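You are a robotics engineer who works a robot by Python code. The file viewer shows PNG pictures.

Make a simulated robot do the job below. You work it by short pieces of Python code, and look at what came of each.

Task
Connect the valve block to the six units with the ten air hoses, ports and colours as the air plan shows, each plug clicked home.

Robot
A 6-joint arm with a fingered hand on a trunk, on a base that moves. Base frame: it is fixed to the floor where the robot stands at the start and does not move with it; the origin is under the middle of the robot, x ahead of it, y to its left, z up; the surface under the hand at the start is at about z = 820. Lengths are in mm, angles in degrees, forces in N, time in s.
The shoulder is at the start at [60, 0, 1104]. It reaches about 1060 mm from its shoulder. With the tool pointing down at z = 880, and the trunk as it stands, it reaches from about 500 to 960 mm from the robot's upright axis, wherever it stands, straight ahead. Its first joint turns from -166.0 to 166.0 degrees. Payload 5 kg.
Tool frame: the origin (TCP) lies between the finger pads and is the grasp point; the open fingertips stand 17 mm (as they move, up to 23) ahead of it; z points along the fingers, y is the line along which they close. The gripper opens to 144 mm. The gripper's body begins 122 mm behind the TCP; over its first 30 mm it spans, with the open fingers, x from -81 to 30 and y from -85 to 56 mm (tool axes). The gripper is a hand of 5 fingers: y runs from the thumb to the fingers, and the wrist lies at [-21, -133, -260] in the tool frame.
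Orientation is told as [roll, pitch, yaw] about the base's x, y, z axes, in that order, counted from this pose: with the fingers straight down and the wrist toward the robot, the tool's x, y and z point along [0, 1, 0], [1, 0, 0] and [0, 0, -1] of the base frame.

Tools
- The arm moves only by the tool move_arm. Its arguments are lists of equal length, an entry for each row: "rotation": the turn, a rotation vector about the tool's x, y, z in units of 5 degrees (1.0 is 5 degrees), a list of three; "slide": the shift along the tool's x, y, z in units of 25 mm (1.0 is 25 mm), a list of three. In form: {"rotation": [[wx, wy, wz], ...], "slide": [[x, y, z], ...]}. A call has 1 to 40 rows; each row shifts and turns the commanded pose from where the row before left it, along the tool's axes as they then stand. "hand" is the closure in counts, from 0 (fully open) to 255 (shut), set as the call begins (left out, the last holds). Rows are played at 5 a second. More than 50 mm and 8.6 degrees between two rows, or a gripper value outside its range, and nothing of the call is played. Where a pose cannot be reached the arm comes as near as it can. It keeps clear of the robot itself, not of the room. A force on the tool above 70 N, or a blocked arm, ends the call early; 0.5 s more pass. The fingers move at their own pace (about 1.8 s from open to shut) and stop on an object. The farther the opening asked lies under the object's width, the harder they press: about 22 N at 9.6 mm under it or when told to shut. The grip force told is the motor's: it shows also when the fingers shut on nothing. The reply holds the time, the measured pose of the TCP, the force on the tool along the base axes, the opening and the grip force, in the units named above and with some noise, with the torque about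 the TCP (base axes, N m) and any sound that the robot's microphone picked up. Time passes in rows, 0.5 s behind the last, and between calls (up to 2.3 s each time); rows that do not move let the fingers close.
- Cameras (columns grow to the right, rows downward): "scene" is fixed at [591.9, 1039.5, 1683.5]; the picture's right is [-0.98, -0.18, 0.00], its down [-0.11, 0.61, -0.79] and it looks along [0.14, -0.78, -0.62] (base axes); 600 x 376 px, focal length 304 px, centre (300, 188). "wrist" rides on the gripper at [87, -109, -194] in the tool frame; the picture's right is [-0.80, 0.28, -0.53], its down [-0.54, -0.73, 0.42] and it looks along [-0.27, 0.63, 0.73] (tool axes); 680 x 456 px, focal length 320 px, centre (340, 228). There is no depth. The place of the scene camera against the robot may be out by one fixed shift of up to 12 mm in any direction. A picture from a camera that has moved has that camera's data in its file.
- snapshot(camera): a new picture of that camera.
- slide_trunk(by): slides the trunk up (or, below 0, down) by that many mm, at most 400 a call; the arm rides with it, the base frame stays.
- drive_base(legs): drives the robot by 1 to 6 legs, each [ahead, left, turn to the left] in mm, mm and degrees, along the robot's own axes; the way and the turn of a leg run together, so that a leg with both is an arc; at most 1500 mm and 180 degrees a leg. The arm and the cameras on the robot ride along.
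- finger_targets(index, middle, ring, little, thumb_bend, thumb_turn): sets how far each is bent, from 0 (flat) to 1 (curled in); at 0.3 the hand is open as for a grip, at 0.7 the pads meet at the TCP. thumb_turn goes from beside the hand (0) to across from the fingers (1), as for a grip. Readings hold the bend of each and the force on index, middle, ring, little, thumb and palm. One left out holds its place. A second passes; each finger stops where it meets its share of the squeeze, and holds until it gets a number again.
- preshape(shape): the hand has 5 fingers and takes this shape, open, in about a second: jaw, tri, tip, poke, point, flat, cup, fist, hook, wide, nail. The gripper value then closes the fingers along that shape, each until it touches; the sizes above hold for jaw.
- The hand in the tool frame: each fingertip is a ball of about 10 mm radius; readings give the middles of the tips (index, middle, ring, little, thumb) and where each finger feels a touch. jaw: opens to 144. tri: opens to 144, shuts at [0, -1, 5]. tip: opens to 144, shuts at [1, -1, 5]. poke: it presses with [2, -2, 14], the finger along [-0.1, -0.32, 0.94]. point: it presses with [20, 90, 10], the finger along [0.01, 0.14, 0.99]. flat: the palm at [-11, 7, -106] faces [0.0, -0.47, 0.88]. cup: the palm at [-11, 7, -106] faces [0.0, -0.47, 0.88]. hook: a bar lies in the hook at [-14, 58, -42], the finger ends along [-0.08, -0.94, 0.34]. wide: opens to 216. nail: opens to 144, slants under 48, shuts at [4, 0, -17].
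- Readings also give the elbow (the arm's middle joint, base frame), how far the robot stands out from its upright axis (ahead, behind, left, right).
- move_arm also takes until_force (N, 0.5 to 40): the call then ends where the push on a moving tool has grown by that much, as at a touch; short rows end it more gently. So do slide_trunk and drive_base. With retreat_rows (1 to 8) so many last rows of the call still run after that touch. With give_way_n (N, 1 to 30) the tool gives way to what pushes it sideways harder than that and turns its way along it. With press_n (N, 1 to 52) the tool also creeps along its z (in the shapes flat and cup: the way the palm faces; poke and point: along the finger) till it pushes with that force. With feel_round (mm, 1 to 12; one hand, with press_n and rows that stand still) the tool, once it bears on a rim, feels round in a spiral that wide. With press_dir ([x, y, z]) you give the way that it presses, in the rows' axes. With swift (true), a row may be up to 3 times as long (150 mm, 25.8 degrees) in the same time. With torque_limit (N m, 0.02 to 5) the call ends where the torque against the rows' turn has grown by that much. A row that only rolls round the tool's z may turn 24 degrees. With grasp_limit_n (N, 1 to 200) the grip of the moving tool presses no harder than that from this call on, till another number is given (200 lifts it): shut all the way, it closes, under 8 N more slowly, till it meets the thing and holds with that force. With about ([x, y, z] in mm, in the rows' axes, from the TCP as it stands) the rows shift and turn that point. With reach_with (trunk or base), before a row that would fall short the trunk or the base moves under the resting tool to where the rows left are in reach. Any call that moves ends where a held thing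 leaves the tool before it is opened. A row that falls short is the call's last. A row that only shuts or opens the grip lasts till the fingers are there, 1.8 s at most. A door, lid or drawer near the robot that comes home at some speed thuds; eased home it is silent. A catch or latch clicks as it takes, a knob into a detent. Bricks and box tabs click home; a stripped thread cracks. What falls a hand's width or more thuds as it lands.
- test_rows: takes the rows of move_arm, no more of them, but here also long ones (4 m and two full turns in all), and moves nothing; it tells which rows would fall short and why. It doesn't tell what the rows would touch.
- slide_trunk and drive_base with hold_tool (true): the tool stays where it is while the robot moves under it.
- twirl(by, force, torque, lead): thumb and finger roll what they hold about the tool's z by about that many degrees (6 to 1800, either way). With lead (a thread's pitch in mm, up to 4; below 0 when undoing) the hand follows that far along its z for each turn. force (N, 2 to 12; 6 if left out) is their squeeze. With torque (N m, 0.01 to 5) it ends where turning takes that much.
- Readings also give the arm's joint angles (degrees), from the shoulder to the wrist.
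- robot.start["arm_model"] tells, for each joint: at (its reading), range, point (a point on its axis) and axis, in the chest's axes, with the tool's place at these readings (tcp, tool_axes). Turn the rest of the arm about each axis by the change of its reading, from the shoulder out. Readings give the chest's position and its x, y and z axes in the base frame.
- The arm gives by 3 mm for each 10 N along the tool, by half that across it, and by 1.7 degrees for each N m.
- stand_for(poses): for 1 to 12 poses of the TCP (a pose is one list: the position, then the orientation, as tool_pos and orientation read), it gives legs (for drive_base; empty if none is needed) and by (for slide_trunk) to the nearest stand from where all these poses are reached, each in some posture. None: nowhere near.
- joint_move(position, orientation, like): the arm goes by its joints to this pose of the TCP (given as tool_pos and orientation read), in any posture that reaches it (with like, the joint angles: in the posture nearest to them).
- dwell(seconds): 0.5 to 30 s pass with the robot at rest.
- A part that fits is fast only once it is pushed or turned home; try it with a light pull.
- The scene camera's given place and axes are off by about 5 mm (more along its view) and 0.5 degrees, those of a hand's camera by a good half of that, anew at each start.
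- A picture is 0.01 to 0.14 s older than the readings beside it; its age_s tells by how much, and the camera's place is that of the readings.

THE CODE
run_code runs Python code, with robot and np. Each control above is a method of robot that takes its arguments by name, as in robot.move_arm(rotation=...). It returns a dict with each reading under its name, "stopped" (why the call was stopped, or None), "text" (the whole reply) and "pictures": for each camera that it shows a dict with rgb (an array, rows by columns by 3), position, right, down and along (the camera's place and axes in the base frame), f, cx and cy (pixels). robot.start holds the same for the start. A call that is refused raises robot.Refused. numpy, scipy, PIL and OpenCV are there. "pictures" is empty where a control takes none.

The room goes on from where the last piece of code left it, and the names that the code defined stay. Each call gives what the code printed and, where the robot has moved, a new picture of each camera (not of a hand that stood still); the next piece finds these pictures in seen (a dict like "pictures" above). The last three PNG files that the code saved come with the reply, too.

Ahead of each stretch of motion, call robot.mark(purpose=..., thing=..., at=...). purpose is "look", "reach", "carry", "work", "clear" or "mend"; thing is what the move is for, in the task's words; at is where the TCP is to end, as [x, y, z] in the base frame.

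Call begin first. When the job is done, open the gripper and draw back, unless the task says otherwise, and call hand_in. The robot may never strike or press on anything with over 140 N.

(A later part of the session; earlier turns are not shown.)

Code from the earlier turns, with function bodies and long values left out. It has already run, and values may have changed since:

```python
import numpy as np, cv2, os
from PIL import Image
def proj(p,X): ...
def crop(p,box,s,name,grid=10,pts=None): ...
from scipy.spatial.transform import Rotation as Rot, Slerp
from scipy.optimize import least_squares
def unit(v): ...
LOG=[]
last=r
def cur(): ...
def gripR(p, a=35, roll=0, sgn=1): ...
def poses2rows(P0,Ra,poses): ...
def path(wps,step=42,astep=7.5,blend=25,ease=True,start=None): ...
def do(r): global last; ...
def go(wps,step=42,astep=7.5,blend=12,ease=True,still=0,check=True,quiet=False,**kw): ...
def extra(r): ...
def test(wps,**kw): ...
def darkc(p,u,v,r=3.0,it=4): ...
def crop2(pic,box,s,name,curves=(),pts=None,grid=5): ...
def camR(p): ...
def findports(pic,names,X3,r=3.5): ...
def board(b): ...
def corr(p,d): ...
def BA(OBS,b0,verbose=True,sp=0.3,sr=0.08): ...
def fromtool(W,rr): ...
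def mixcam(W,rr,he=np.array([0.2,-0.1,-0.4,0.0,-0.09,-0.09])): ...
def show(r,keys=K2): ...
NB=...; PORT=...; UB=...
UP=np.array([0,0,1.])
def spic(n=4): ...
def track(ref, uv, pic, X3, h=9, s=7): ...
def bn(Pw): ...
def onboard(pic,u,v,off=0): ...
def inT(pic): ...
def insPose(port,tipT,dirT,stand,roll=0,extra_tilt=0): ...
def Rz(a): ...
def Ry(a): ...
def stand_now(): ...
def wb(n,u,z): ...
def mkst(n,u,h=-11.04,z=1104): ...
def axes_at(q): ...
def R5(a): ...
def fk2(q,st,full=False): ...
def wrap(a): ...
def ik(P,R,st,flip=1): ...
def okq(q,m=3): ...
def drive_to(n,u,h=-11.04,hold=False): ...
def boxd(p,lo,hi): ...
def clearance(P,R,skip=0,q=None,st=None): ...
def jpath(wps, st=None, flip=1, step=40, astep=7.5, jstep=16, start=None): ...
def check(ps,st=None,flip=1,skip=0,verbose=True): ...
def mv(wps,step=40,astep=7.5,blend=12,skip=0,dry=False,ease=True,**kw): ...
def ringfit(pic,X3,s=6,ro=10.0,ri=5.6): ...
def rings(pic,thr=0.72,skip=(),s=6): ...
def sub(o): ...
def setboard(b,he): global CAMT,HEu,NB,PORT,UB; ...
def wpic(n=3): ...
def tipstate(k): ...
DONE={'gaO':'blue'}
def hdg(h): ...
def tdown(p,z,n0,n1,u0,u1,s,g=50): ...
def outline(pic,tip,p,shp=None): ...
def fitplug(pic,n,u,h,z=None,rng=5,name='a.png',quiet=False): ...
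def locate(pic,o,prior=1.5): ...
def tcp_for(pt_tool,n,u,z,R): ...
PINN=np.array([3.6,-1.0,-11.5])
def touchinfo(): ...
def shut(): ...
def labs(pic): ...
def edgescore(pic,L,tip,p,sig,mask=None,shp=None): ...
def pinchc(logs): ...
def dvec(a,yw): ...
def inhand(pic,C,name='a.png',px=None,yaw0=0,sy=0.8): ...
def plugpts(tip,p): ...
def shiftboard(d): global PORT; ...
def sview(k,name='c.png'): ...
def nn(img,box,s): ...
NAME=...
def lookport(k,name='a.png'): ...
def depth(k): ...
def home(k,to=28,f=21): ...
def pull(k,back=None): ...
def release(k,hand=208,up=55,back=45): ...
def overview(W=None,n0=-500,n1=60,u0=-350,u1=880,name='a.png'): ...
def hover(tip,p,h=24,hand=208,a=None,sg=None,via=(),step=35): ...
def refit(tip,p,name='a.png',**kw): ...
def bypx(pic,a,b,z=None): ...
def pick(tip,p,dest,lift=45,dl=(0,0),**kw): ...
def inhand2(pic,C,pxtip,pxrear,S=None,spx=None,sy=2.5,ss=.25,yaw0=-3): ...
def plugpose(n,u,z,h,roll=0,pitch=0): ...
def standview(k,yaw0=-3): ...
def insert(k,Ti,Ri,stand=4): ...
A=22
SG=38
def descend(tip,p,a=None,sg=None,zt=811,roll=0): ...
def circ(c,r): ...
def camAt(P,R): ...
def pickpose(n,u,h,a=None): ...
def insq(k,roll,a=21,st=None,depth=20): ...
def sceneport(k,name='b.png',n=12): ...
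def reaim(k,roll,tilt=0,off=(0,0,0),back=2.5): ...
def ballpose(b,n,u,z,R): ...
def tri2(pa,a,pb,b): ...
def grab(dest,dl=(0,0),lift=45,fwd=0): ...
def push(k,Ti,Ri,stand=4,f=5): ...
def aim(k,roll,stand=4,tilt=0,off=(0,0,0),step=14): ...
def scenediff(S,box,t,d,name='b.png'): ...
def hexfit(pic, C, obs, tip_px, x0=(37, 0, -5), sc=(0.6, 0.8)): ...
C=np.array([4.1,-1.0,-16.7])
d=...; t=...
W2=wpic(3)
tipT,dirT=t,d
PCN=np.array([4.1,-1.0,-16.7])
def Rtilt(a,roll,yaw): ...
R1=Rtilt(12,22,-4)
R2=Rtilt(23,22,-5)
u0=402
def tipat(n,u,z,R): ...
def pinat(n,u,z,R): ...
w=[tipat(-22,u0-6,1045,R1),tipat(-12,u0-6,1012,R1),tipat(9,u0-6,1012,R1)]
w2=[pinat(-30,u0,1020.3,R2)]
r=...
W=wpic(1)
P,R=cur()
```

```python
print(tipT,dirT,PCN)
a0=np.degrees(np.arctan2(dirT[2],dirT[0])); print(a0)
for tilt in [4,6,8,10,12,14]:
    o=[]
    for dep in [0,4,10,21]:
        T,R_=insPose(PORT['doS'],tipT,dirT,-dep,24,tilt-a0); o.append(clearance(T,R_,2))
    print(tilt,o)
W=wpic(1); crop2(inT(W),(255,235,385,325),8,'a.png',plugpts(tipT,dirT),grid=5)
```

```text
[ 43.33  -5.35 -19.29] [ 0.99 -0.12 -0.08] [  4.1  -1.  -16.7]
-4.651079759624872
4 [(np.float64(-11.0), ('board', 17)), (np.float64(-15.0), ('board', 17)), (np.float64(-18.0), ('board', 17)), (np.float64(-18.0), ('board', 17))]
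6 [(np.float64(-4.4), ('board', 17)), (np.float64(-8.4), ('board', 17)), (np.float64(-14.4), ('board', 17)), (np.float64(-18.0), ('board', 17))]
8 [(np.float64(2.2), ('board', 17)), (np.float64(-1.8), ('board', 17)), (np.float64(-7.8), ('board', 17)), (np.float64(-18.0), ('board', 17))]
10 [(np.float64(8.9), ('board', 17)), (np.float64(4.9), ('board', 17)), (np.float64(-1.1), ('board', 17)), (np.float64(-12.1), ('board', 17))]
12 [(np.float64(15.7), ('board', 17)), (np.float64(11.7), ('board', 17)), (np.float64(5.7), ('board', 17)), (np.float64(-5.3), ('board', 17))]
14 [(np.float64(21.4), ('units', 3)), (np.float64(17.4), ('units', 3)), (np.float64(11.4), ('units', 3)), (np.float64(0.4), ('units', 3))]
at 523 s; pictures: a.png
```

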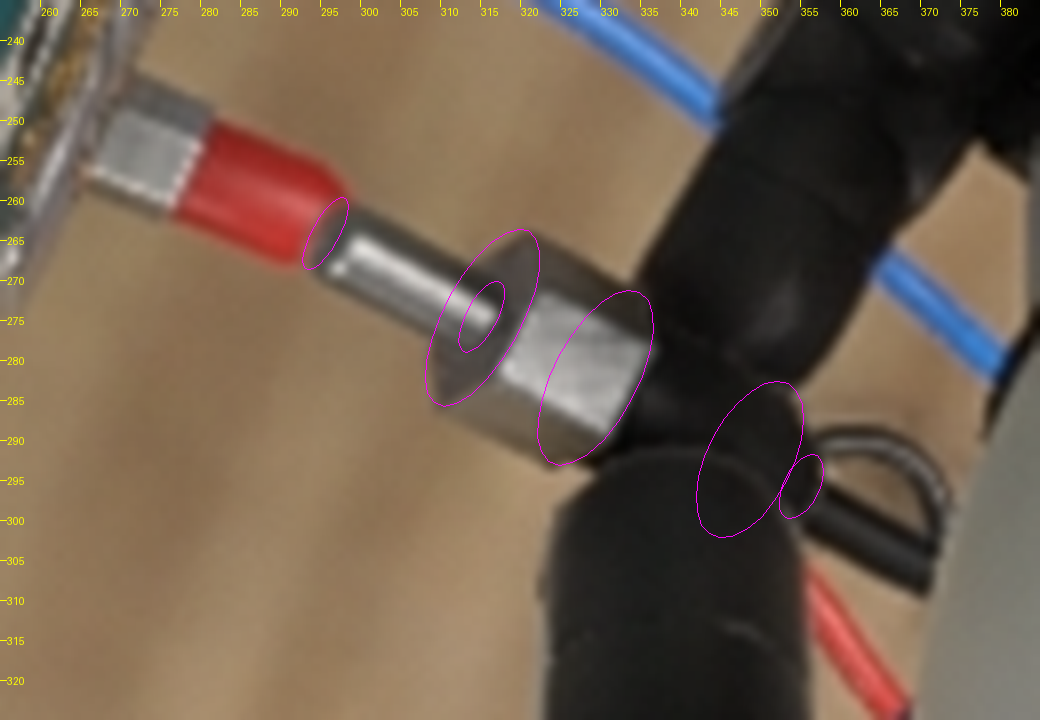

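```python
k='doS'; a0=np.degrees(np.arctan2(dirT[2],dirT[0]))
T,R_=insPose(PORT[k],tipT,dirT,14,24,10-a0)
robot.mark(purpose='carry',thing='black hose plug to DOOR SHUT',at=T.round().tolist())
r=go([(T,R_)],step=10,still=1,quiet=True); tipstate(k)
W=wpic(2); crop2(inT(W),(255,235,385,325),8,'a.png',plugpts(tipT,dirT),pts=[proj(W,PORT[k])],grid=5)
S=spic(10); P,R=cur(); c=proj(S,P+R@tipT); box=(int(c[0])-12,int(c[1])-8,int(c[0])+18,int(c[1])+8)
scenediff(S,box,tipT,dirT); print(box,((c-box[:2])*25).round(0))
```

```text
tip [-14.1   1.   -2.3] F [0.4 0.7 0.4]
(217, 164, 247, 180) [316. 222.]
at 532 s; pictures: scene, wrist, a.png, b.png
```

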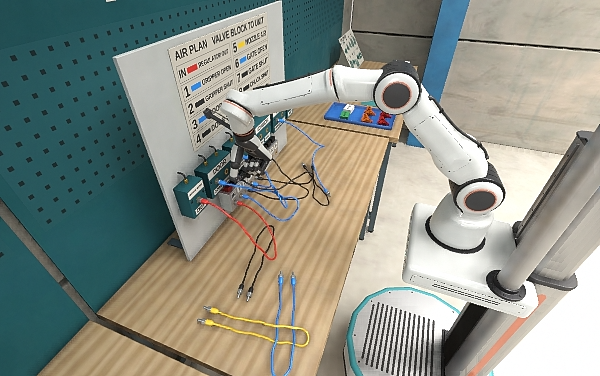

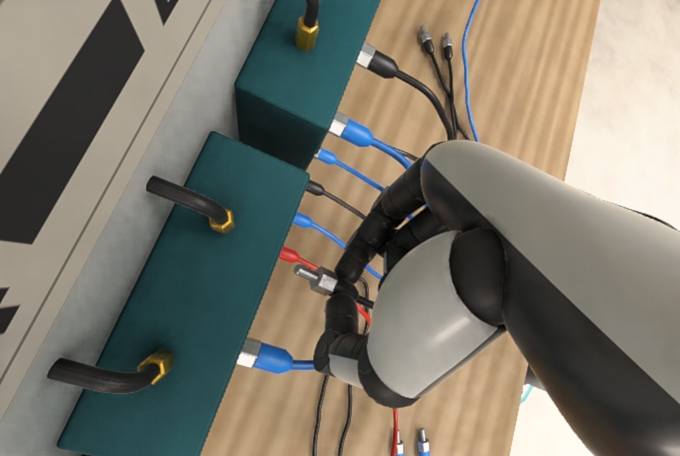

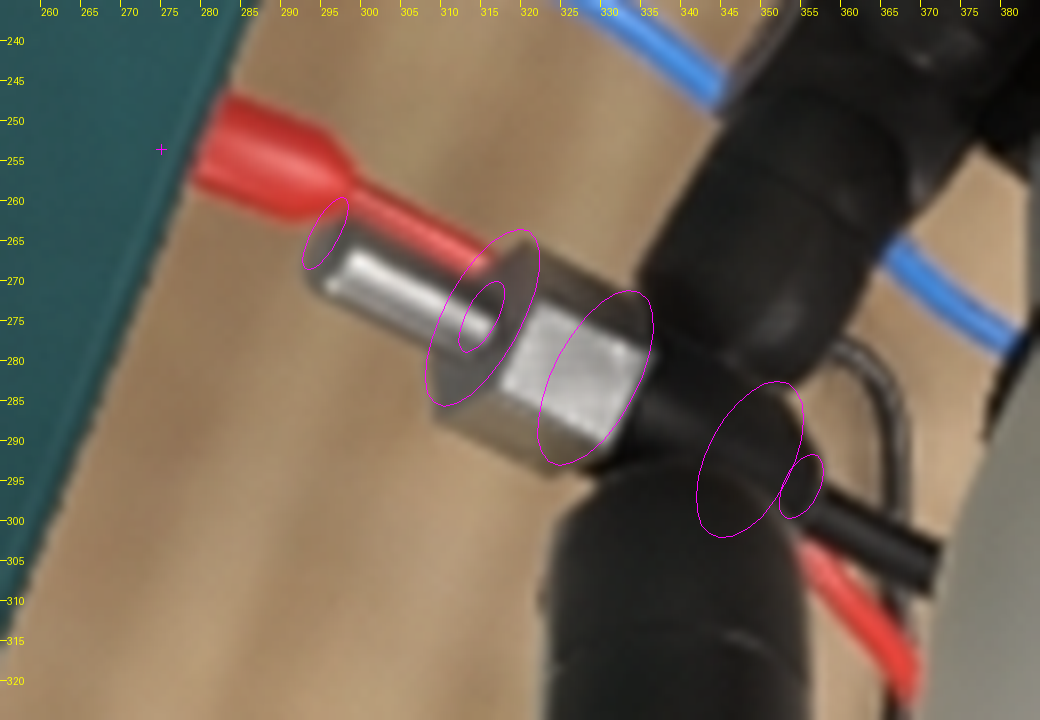

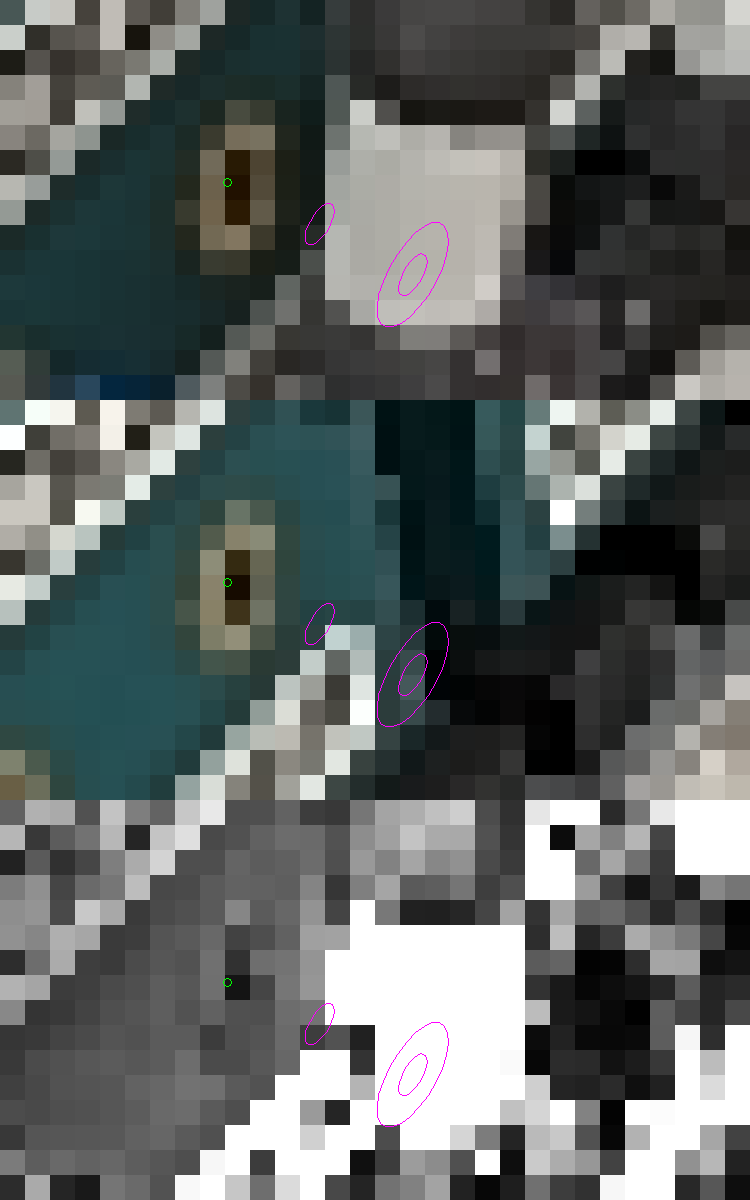

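```python
crop(inT(W),(285,255,345,305),16,'a.png',grid=5)
W2=wpic(1); crop(inT(W2),(285,255,345,305),16,'b.png',grid=5)
C=pinchc(LOG[-2:]); print(C,last['tool_pos']); tipstate(k)
t,d=hexfit(W,C,[(0,16.2,(320.5,265.3)),(1,16.2,(322.3,273.2)),(2,16.2,(317.3,283)),(3,16.2,(309.3,287.5)),(1,28,(336.5,279.5)),(2,28,(331.2,290.3)),(3,28,(323.5,294.3))],(295.3,266),x0=(39,-5,-7))
```

```text
[  3.5   -0.53 -16.95] [936.6, 276.1, 1044.0]
   tip [-14.1   1.   -2.3] F [0.4 0.7 0.4]
hex fit: tip [ 43.4  -8.4 -22.2] station,angle,yaw,dy,dz,turn,r [40.9 -8.6 -9.9 -0.8  0.8 -2.7  7.8] res [-0.8 -0.2  0.5 -2.4 -0.6  1.9  1.  -0.9 -0.4  0.4  0.1  1.1  0.5 -1.   0.1  0.4 -1.4  1. ]
at 535 s; pictures: a.png, b.png
```

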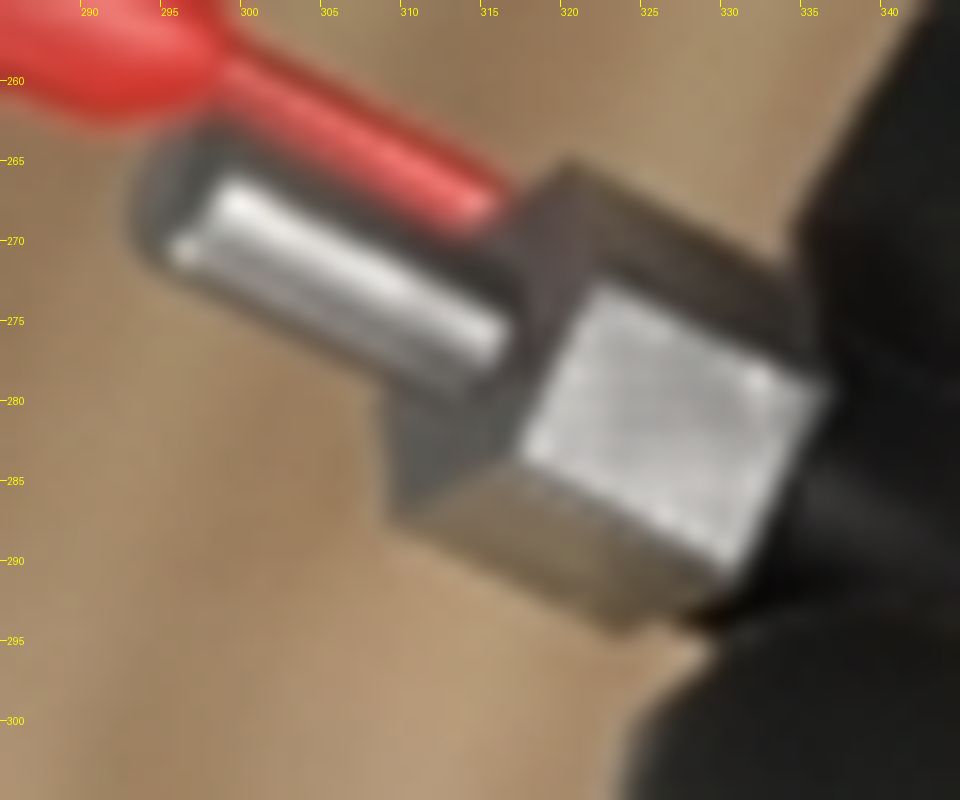

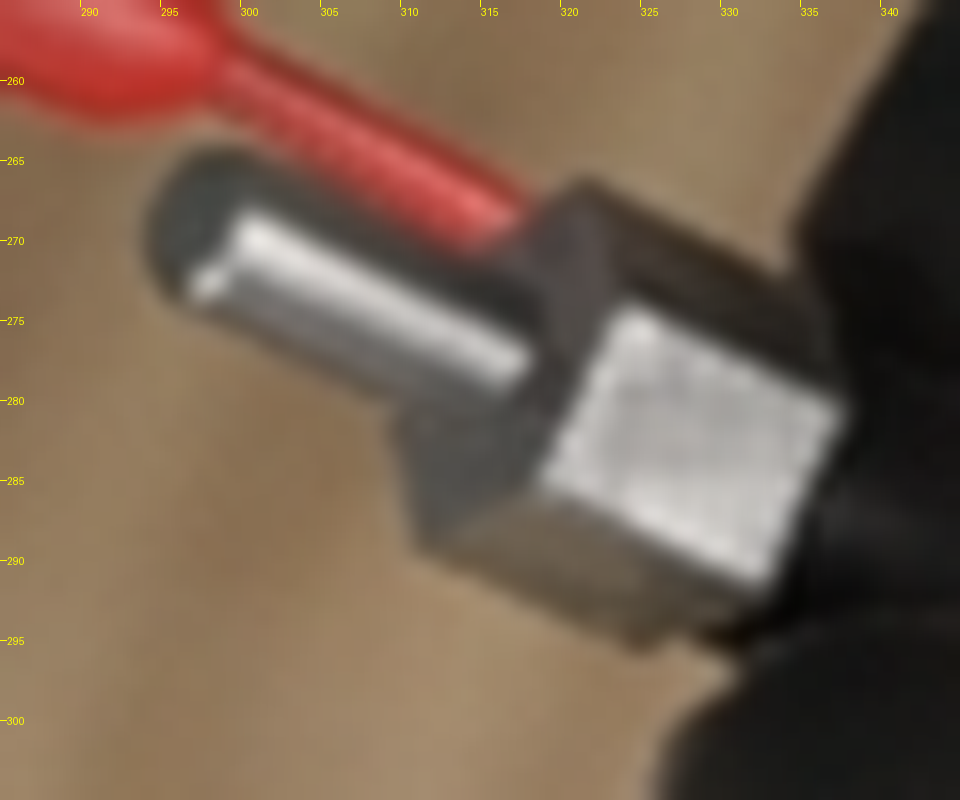

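```python
t2,d2=hexfit(W2,C,[(0,16.2,(321.5,266.2)),(1,16.2,(323.8,274.2)),(2,16.2,(318.8,285)),(3,16.2,(311,289)),(1,28,(337.8,280.6)),(2,28,(332.6,291.6)),(3,28,(325,295.6))],(296.5,268.3),x0=(39,-9,-7))
t3,d3=inhand2(W2,C,(296.5,268.3),proj(inT(W2),t2-51*d2),yaw0=-7.5,sy=.7)
P,R=cur(); print(bn(P+R@t2)-bn(PORT[k]),bn(P+R@t3)-bn(PORT[k]), (R@d3)@np.array([NB,UB,UP]).T)
los=unit(R@(np.array(inT(W2)['position'])-t3)); print('los',los@np.array([NB,UB,UP]).T)
```

```text
hex fit: tip [ 42.1  -9.2 -22.1] station,angle,yaw,dy,dz,turn,r [ 39.8  -8.7 -11.5  -0.7   0.8  -1.7   8. ] res [-0.5  0.4  0.2 -1.3 -0.5  1.2  0.2 -0.2 -0.  -0.2  0.6  0.9  0.3 -1.2  0.  -0.1 -1.2  1. ]
in hand: tip [ 40.3  -5.7 -16.1] station,angle,yaw,dy,dz [37.2  0.3 -8.3  0.2  0.6] res [-0.3 -0.5  2.5  0.9 -1.1  0.3  0.5]
[-15.27   3.48   1.69] [-16.44   3.06  -5.33] [ 0.99 -0.05  0.17]
los [0.13 0.06 0.99]
at 535 s; pictures: none, as the robot has not moved
```

```python
tipT=t2+np.array([-.4,-.6,.3]); dirT=d2; PCN=C.copy()
P,R=cur(); BB=np.array([NB,UB,UP]); print('dir',BB@(R@dirT))
robot.mark(purpose='work',thing='black hose plug into DOOR SHUT',at=(P+30*NB).round().tolist())
pk=bn(PORT[k])
r=go([tipat(-3.5,pk[1],pk[2]-1.5,R)],step=6,blend=0,still=1,quiet=True); tipstate(k)
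P,R=cur(); e=wb(-3.5,pk[1],pk[2]-1.5)-(P+R@tipT); e=(e-NB*(e@NB))*.7
r=go([(P+e+1.5*NB,R),(P+e+8.5*NB+1.2*UP,R)],step=1.5,blend=0,ease=False,until_force=2.0); tipstate(k)
for c in r['pictures']: print(c)
```

```text
dir [ 0.94 -0.05  0.32]
   tip [-2.6 -0.4 -1.8] F [ 0.2 -0.8 -0.8]
clock: 538.0 | tool_pos: [952.1, 270.1, 1040.9] | orientation: [6.8, 25.1, -108.4] | force: [-1.5, 0.3, -0.6] | wrist_torque: [-0.05, -0.01, 0.01] | grip_width: 8.7 | gripper_force: 12.9 | finger forces: [12.1, 0.0, 0.1, 0.0, 11.7, 0.0] | fingertips: [[4.6, 14.1, -15.9], [-11.6, -2.9, -83.4], [-36.5, -5.2, -93.1], [-52.7, -8.1, -100.2], [1.0, -15.9, -18.0]] | touch: [[3.1, 7.2, -16.6], None, None, None, [3.2, -7.2, -18.5]]
   >> stopped in row 4: the force on the tool changed by as much as was asked; the commanded pose now lies on the row's line, as far along as the tool got
   tip [ 0.9  1.3 -1.6] F [-1.5  0.  -0.6]
at 538 s; pictures: scene, wrist
```

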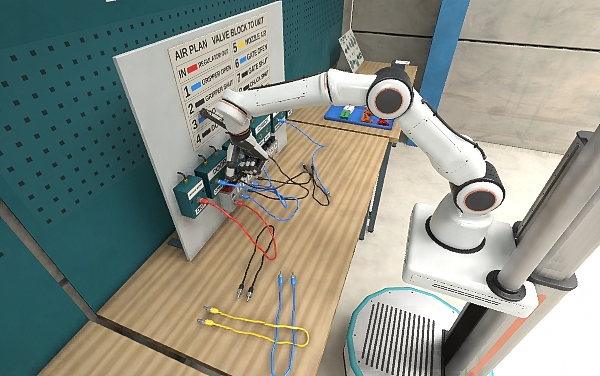

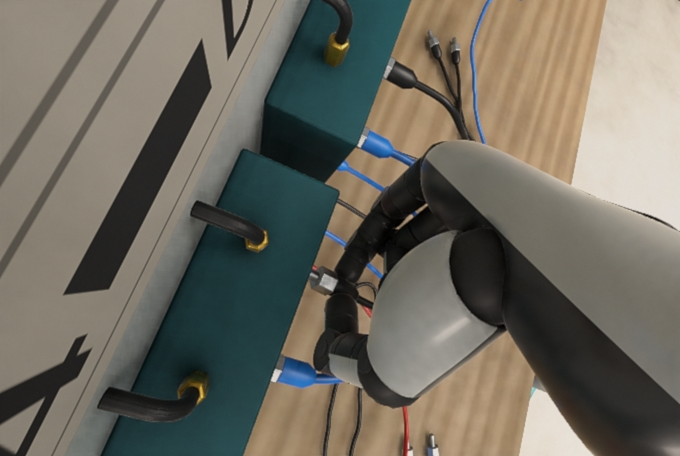

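```python
def seenw():
    W=seen['wrist']; q=mixcam(W,last,HEu); q['P'],q['R']=cur(); return q
W3=seenw(); crop2(inT(W3),(285,255,345,305),16,'a.png',plugpts(t2,d2),pts=[proj(W3,PORT[k])],grid=5)
crop(inT(W3),(285,255,345,305),16,'b.png',grid=5)
```

```text
at 538 s; pictures: a.png, b.png
```

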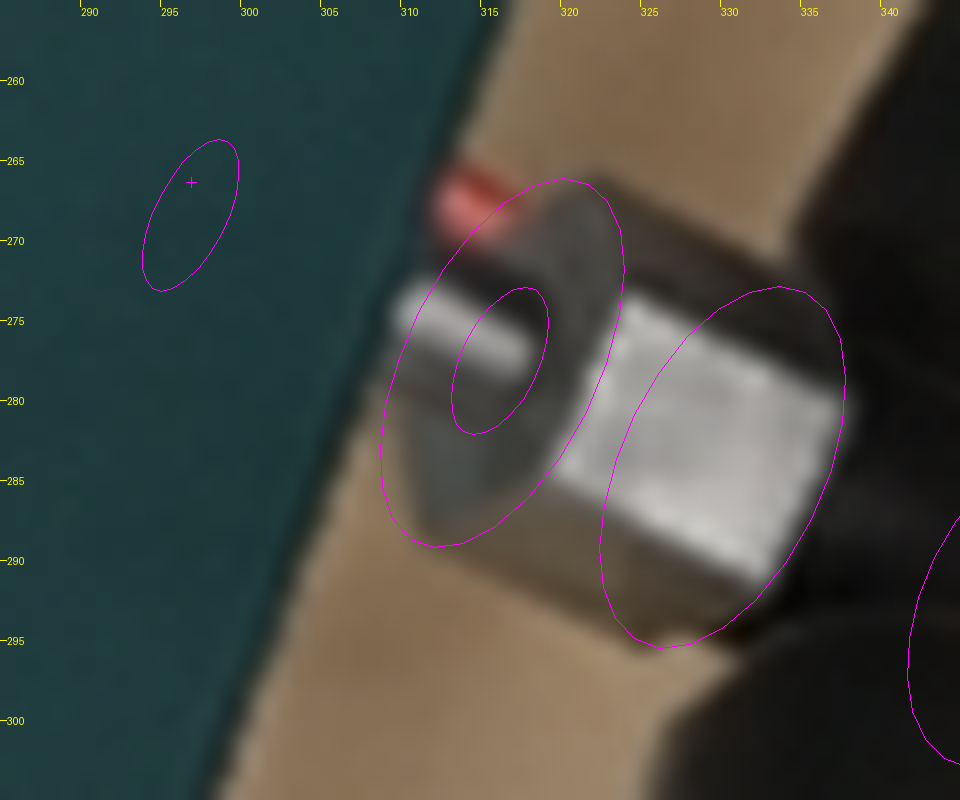

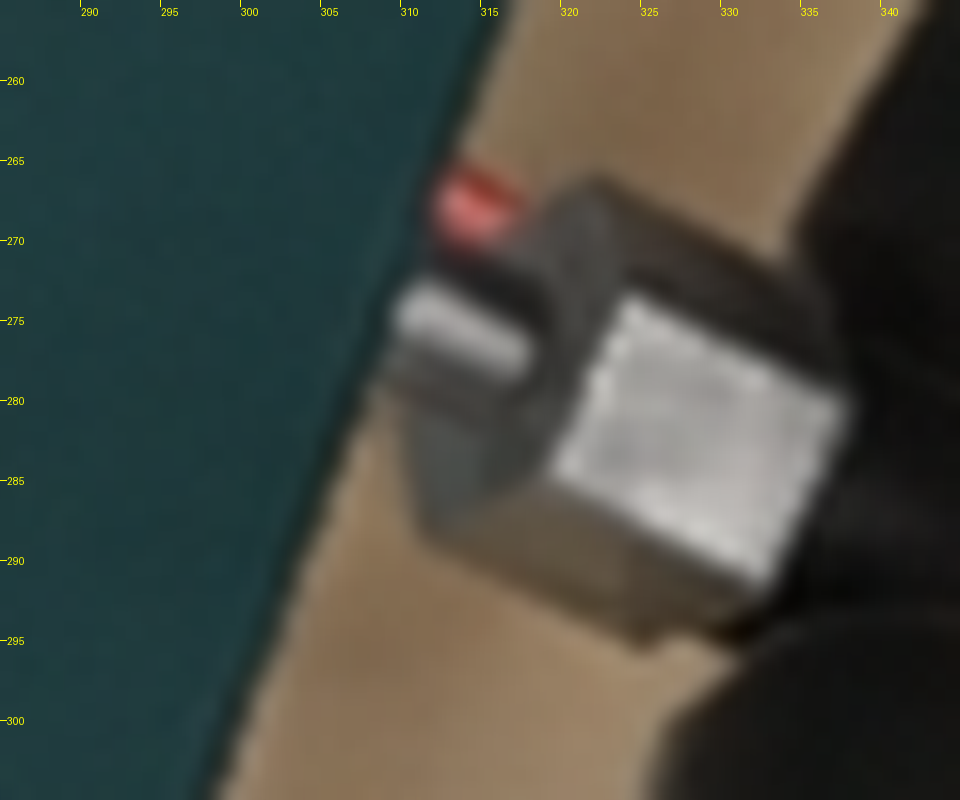

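```python
P,R=cur(); pin=P+R@PCN; print('pinch',bn(pin)-bn(PORT[k]))
R1=Rot.from_rotvec(np.radians(3.2)*UB).as_matrix()@R
print('tilt dir check',BB@(R@[1,0,0]),BB@(R1@[1,0,0]))
# the tool's x must rise (hand leans back) for more tilt
if (R1@[1,0,0])[2]<(R@[1,0,0])[2]: R1=Rot.from_rotvec(-np.radians(3.2)*UB).as_matrix()@R
P1=pin+9*UP-1.8*UB-R1@PCN
print(clearance(P1+8*NB,R1,2),clearance(P+4*NB,R,2))
r=go([(P1,R1)],step=.62,astep=1,blend=0,ease=False,press_n=2.5,press_dir=(R.T@NB).round(3).tolist()); tipstate(k)
P,R=cur(); print('pinch',bn(P+R@PCN)-bn(PORT[k]))
W3=seenw(); crop2(inT(W3),(285,255,365,315),13,'a.png',plugpts(t2,d2),pts=[proj(W3,PORT[k])],grid=5)
```

```text
pinch [-36.74   1.78 -13.94]
tilt dir check [ 0.98 -0.18  0.11] [ 0.98 -0.18  0.05]
(np.float64(10.5), ('board', 17)) (np.float64(1.9), ('board', 17))
clock: 544.9 | tool_pos: [956.1, 268.8, 1049.1] | orientation: [9.9, 25.6, -106.9] | force: [-3.9, 0.4, -2.0] | wrist_torque: [0.03, -0.02, -0.04] | grip_width: 7.6 | gripper_force: 22.3 | finger forces: [17.4, 0.0, 0.1, 0.0, 16.1, 0.0] | fingertips: [[5.3, 13.9, -15.0], [-11.6, -2.9, -83.4], [-36.5, -5.2, -93.1], [-52.7, -8.1, -100.2], [2.6, -15.7, -18.0]] | touch: [[3.7, 7.4, -16.3], None, None, None, [2.7, -6.8, -16.6]]
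   tip [3.7 0.8 8.5] F [-3.9 -0.3 -2. ]
pinch [-33.33   1.21  -5.76]
at 545 s; pictures: scene, wrist, a.png
```

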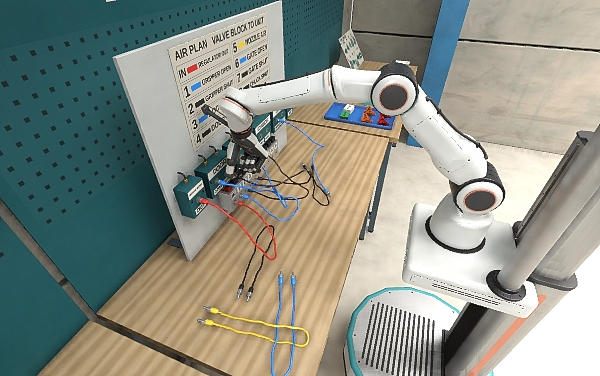

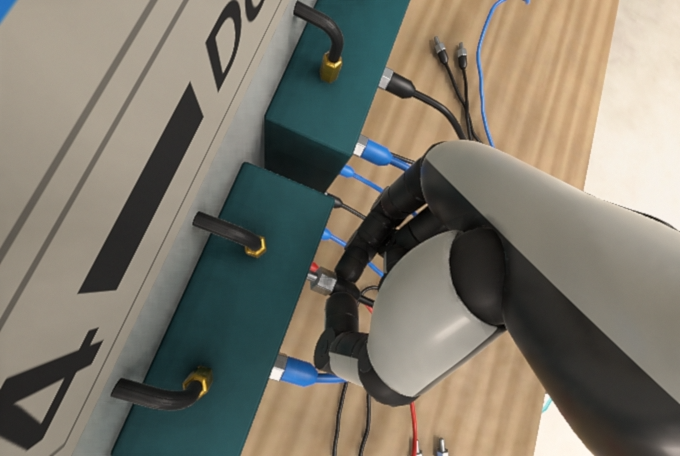

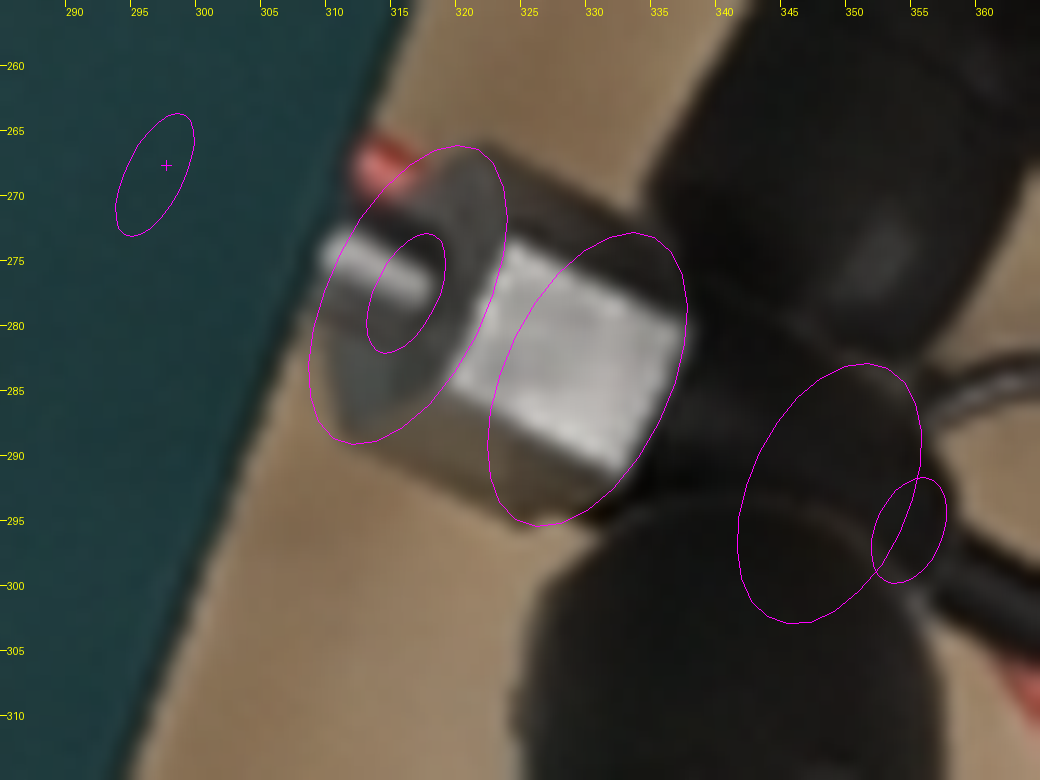

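```python
W3=seenw(); crop2(inT(W3),(285,255,345,305),16,'a.png',plugpts(t2,d2),pts=[proj(W3,PORT[k])],grid=5)
crop(inT(W3),(285,255,345,305),16,'b.png',grid=5)
```

```text
at 545 s; pictures: a.png, b.png
```

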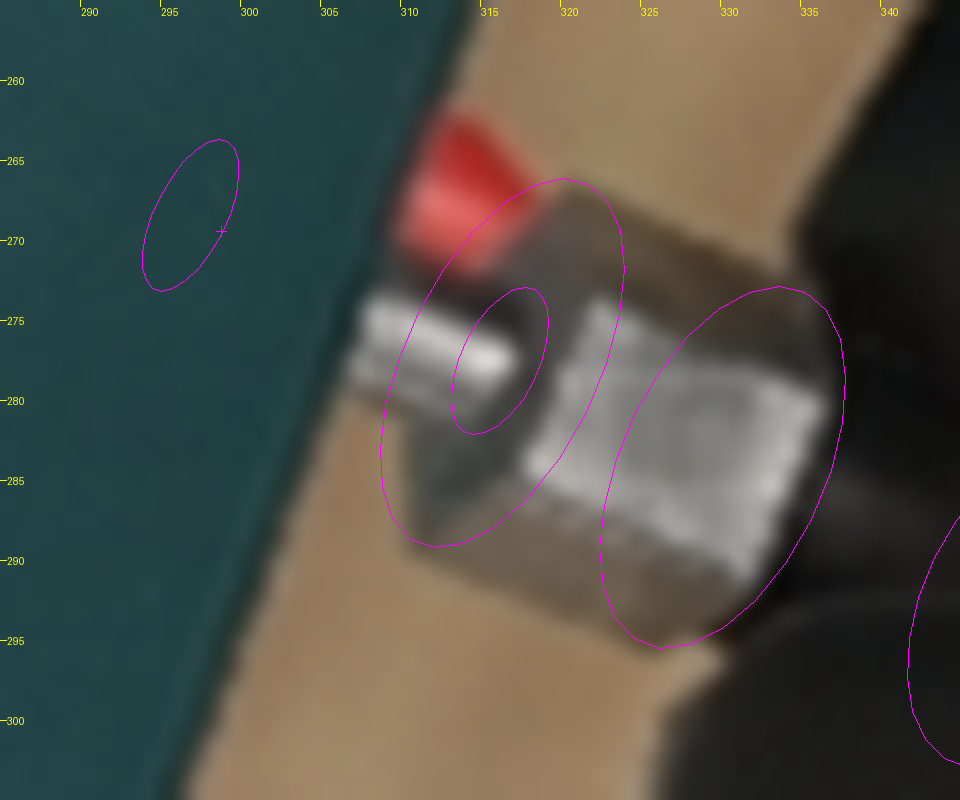

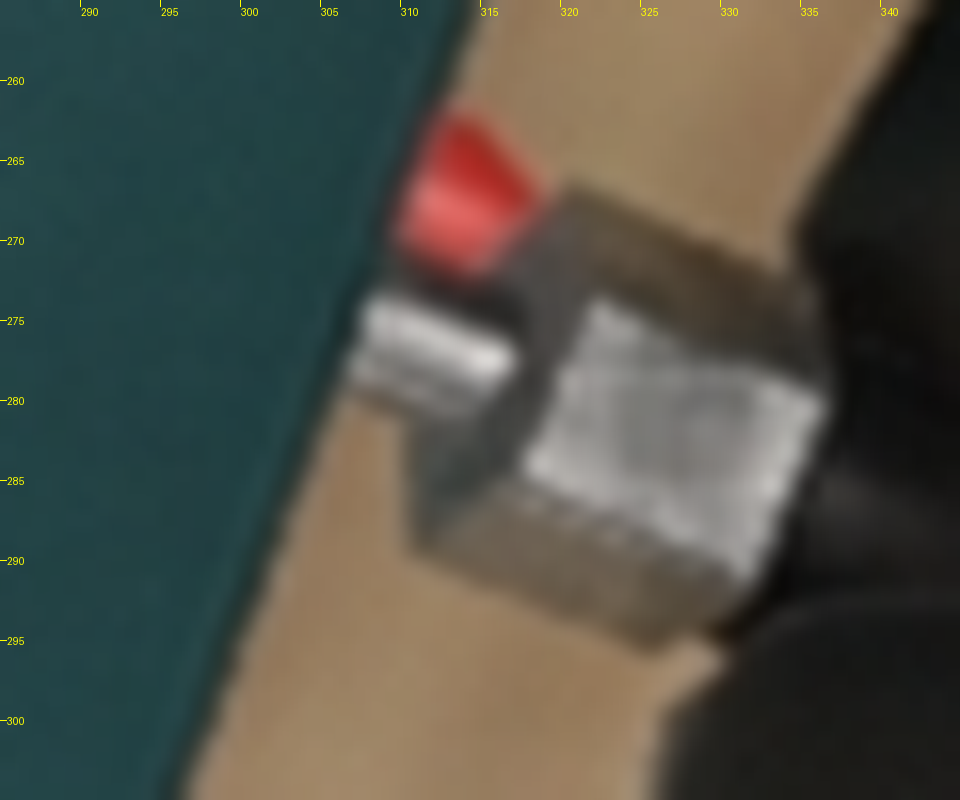

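```python
def hexonly(pic,C,obs,x0,L0=None,sc=(.6,.8),r0=8.0):
    q=inT(pic)
    def pose(x):
        d=dvec(x[1],x[2]); return C+np.array([0,x[3],0])+x[4]*np.array([-d[2],0,d[0]])+x[0]*d,d
    def vert(x,i,s):
        t,d=pose(x); los=unit(t-22*d-np.array(q['position'])); b=-unit(los-d*(los@d)); a=np.cross(d,b); a*=np.sign(a[1]); th=np.radians(x[5]+60*i)
        return t-s*d+x[6]*(np.cos(th)*a+np.sin(th)*b)
    f=lambda x:np.r_[np.concatenate([(proj(q,vert(x,i,s))-np.array(px))/.35 for i,s,px in obs]),x[3]/sc[0],x[4]/sc[1],(x[6]-r0)/.2]
    s=least_squares(f,[*x0,0,0,0,8]); t,d=pose(s.x); print('hex: tip',t.round(1),s.x.round(1),'res',s.fun.round(1)); return t,d
C=pinchc(LOG[-1:])
t4,d4=hexonly(W3,C,[(0,16.2,(320.8,266.5)),(1,16.2,(322.3,273.7)),(2,16.2,(317.8,284.6)),(3,16.2,(311,289.7)),(1,28,(336.5,280)),(2,28,(332,291)),(3,28,(325.8,295.9))],(39,0,-10))
P,R=cur(); print(C,'tip',bn(P+R@t4)-bn(PORT[k]),'dir',BB@(R@d4),'pinch',bn(P+R@C)-bn(PORT[k]))
```

```text
hex: tip [ 41.4  -7.1 -16.8] [38.8 -2.3 -9.8 -0.8  1.2 -3.2  8. ] res [-1.3  0.6 -0.2 -1.2 -1.   1.  -0.1 -1.   1.6 -0.2  1.4  1.2 -0.  -1.  -1.4  1.5  0.2]
[  3.2    0.3  -16.45] tip [4.17 0.44 2.84] dir [ 0.96 -0.04  0.26] pinch [-33.6    0.73  -6.6 ]
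at 545 s; pictures: none, as the robot has not moved
```

```python
P,R=cur()
r=go([(P+7.2*UP-1.2*UB,R)],step=.7,astep=1,blend=0,ease=False,press_n=2.5,press_dir=(R.T@NB).round(3).tolist())
P,R=cur(); C=pinchc(LOG[-1:]); print('pinch',bn(P+R@C)-bn(PORT[k]),'F',BB@last['force'],clearance(P,R,2))
def lastw(r):
    q=mixcam(r['pictures']['wrist'],last,HEu); q['P'],q['R']=cur(); return q
W3=lastw(r); crop2(inT(W3),(285,255,345,305),16,'a.png',pts=[proj(W3,PORT[k])],grid=5)
```

```text
clock: 547.5 | tool_pos: [956.2, 267.0, 1056.7] | orientation: [9.8, 25.6, -106.8] | force: [-2.2, 0.3, -3.7] | wrist_torque: [0.02, 0.04, -0.01] | grip_width: 7.7 | gripper_force: 21.7 | finger forces: [20.5, 0.0, 0.0, 0.1, 18.5, 0.0] | fingertips: [[4.3, 13.7, -14.6], [-11.6, -2.9, -83.4], [-36.5, -5.2, -93.1], [-52.7, -8.1, -100.2], [2.6, -15.7, -18.0]] | touch: [[3.7, 6.4, -16.5], None, None, None, [3.1, -7.4, -18.4]]
pinch [-33.06  -0.75   2.26] F [-2.22 -0.12 -3.7 ] (np.float64(12.9), ('board', 17))
Traceback (most recent call last):
  File "code185", line 6, in <module>
    W3=lastw(r); crop2(inT(W3),(285,255,345,305),16,'a.png',pts=[proj(W3,PORT[k])],grid=5)
  File "code185", line 5, in lastw
    q=mixcam(r['pictures']['wrist'],last,HEu); q['P'],q['R']=cur(); return q
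             ~~~~~~~~~~~~~^^^^^^^^^
KeyError: 'wrist'
at 548 s; pictures: scene, wrist
```

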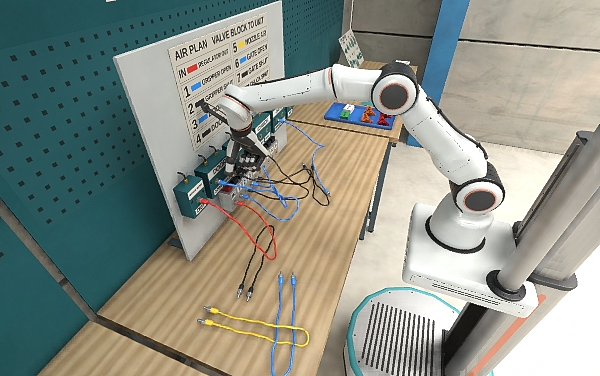

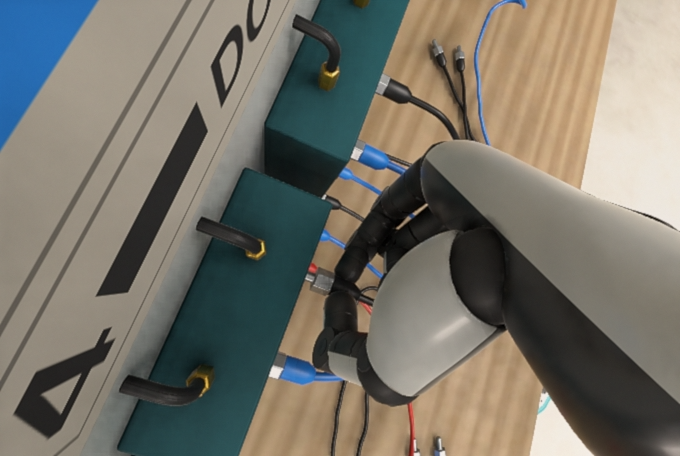

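```python
W3=seenw(); crop2(inT(W3),(285,255,345,305),16,'a.png',pts=[proj(W3,PORT[k]),proj(W3,PORT[k]-12*NB),proj(W3,PORT[k]-24*NB)],grid=5)
```

```text
at 548 s; pictures: a.png
```

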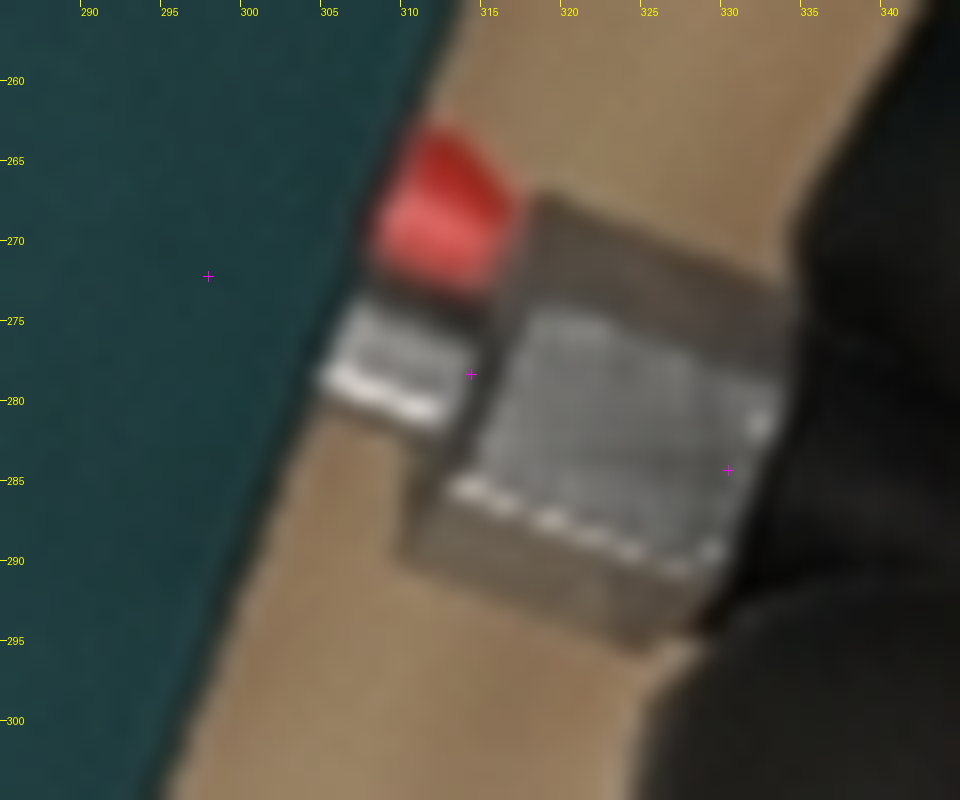

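```python
P,R=cur(); dirT=R.T@NB; tipT=R.T@(PORT[k]+4.7*NB+2*UP-P)
print(clearance(P+14*NB-2*UP,R,2))
r=go([(P-2.2*UP+1.0*NB,R),(P-2.5*UP+9*NB,R)],step=2,blend=0,ease=False,until_force=7); tipstate(k)
if depth(k)>7: ok=home(k,to=28,f=22); print(ok)
```

```text
(np.float64(-1.1), ('board', 17))
clock: 549.7 | tool_pos: [962.9, 264.3, 1055.3] | orientation: [10.3, 25.5, -106.9] | force: [-3.1, -0.9, -1.3] | wrist_torque: [0.01, -0.01, -0.04] | grip_width: 6.9 | gripper_force: 22.5 | finger forces: [21.6, 0.0, 0.0, 0.1, 20.2, 0.1] | fingertips: [[4.3, 13.7, -14.6], [-11.6, -2.9, -83.4], [-36.5, -5.2, -93.1], [-52.7, -8.1, -100.2], [1.1, -14.2, -17.8]] | touch: [[4.3, 7.8, -15.3], None, None, None, [1.5, -7.8, -17.3]]
   >> stopped in row 6: the force on the tool changed by as much as was asked; the commanded pose now lies on the row's line, as far along as the tool got
   tip [11.6 -1.6  0.9] F [-2.9 -1.5 -1.3]
clock: 551.4 | tool_pos: [974.0, 263.0, 1056.4] | orientation: [10.4, 25.6, -107.3] | force: [-19.4, 2.2, 0.3] | wrist_torque: [0.0, -0.22, -0.19] | grip_width: 6.8 | gripper_force: 22.0 | finger forces: [22.1, 0.1, 0.0, 0.0, 20.7, 0.0] | fingertips: [[4.3, 13.7, -14.6], [-11.6, -2.9, -83.4], [-36.5, -5.2, -93.1], [-52.7, -8.1, -100.2], [-1.4, -14.7, -19.1]] | touch: [[3.5, 7.8, -16.8], None, None, None, [-1.5, -6.8, -18.1]]
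   >> heard: snap
   tip [22.7 -1.   2.1] F [-19.5  -1.5   0.3]
True
at 551 s; pictures: scene, wrist
```

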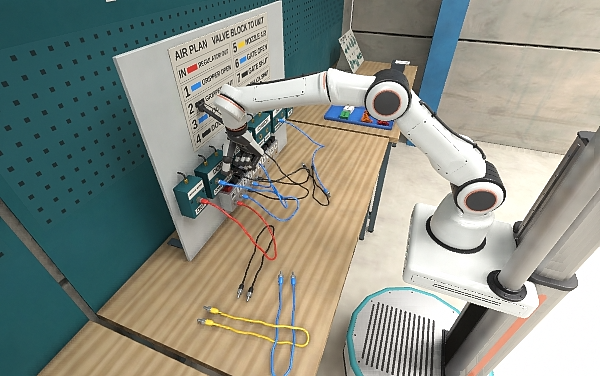

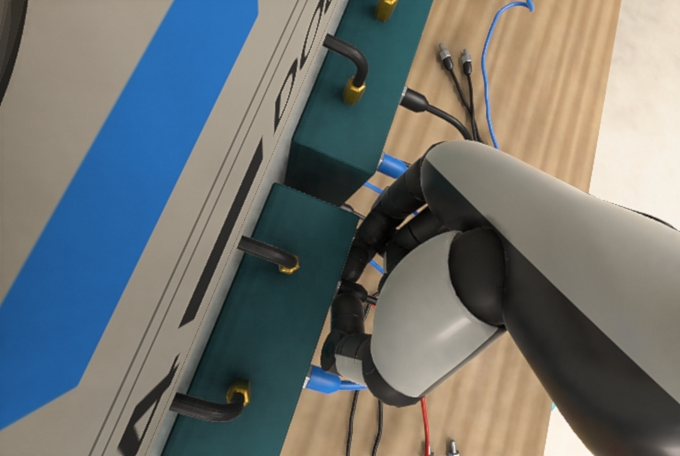

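```python
if pull(k):
    wp=release(k,up=50,back=75)
    r=go(wp,step=22,quiet=True); P,R=cur(); print(bn(P),r['force'])
```

```text
tip [19.6 -0.8  2.2] F [ 8.  -0.9 -0.7]
   pull holds 8.0
   open 14.5 [0.0, 0.0, 0.1, 0.0, 0.0, 0.0] [0.3, 0.5, -0.6]
[ -96.7  379.  1101.5] [-0.3, 0.2, 0.6]
at 555 s; pictures: scene, wrist
```

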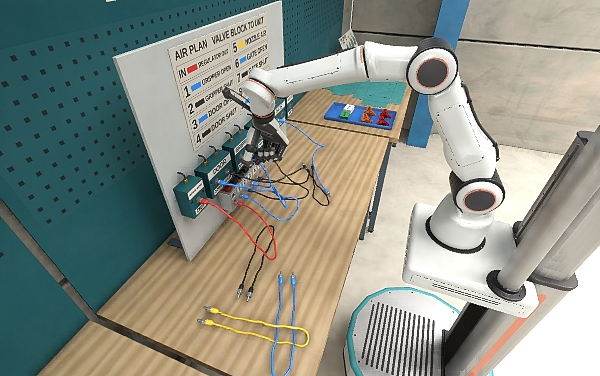

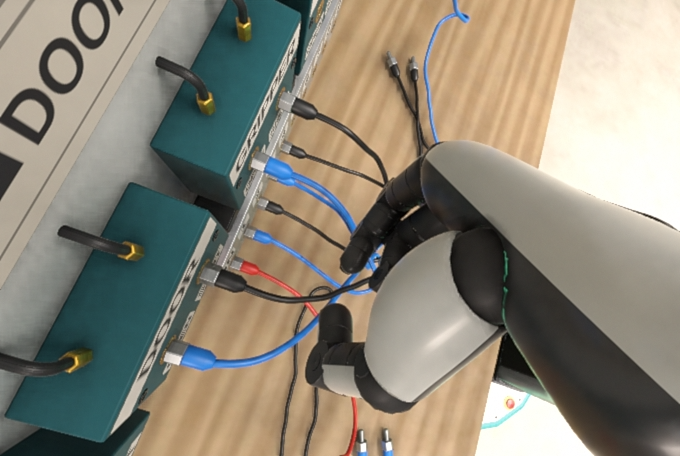

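```python
S=overview(u1=950); crop(S,(180,130,350,376),5,'b.png',grid=20)
print(DONE,A,SG,PINN,NAME); print(last['text'])
```

```text
{'gaO': 'blue', 'v1': 'blue', 'v2': 'black', 'reg': 'red', 'v3': 'blue', 'v4': 'black', 'vIN': 'red', 'doO': 'blue', 'grS': 'black', 'grO': 'blue', 'doS': 'black'} 22 38 [  3.6  -1.  -11.5] {'vIN': 'valve port IN', 'v1': 'valve port 1', 'v2': 'valve port 2', 'v3': 'valve port 3', 'v4': 'valve port 4', 'v5': 'valve port 5', 'v6': 'valve port 6', 'v7': 'valve port 7', 'v8': 'valve port 8', 'v9': 'valve port 9', 'reg': 'REGULATOR OUT', 'doO': 'DOOR OPEN', 'doS': 'DOOR SHUT', 'grO': 'GRIPPER OPEN', 'grS': 'GRIPPER SHUT', 'chO': 'CHUCK OPEN', 'chS': 'CHUCK SHUT', 'gaO': 'GATE OPEN', 'gaS': 'GATE SHUT', 'noz': 'NOZZLE AIR'}
clock: 555.3
tool_pos: [889.4, 258.4, 1101.5]
orientation: [10.6, 25.5, -106.8]
force: [-0.3, 0.2, 0.6]
wrist_torque: [0.04, -0.04, 0.02]
grip_width: 27.4
gripper_force: 0.0
shape: nail
bend: [0.71, 0.93, 0.95, 0.96, 0.48, 1.0]
finger forces: [0.0, 0.0, 0.1, 0.1, 0.0, 0.0]
fingertips: [[2.2, 23.5, -16.2], [-11.8, -4.8, -68.0], [-35.7, -9.8, -78.9], [-52.0, -12.4, -87.8], [3.0, -24.6, -18.7]]
joint angles: [-6.2, 26.1, 0.0, 81.3, -37.1, 79.6, 89.9]
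elbow: [423.0, 321.5, 1474.8]
joints allow a turn about the tool's z of: [140.0, -60.0]
trunk travel left (down, up): [-582.0, 8.0]
robot x, y, heading: [174.7, 348.7, -11.2]
stands out: [787.0, 319.0, 319.0, 319.0]
chest position: [175.4, 348.8, 1173.4]
chest axes: [[0.9817, -0.1903, -0.0013], [0.1903, 0.9817, -0.0006], [0.0014, 0.0003, 1.0]]
at 555 s; pictures: a.png, b.png
```

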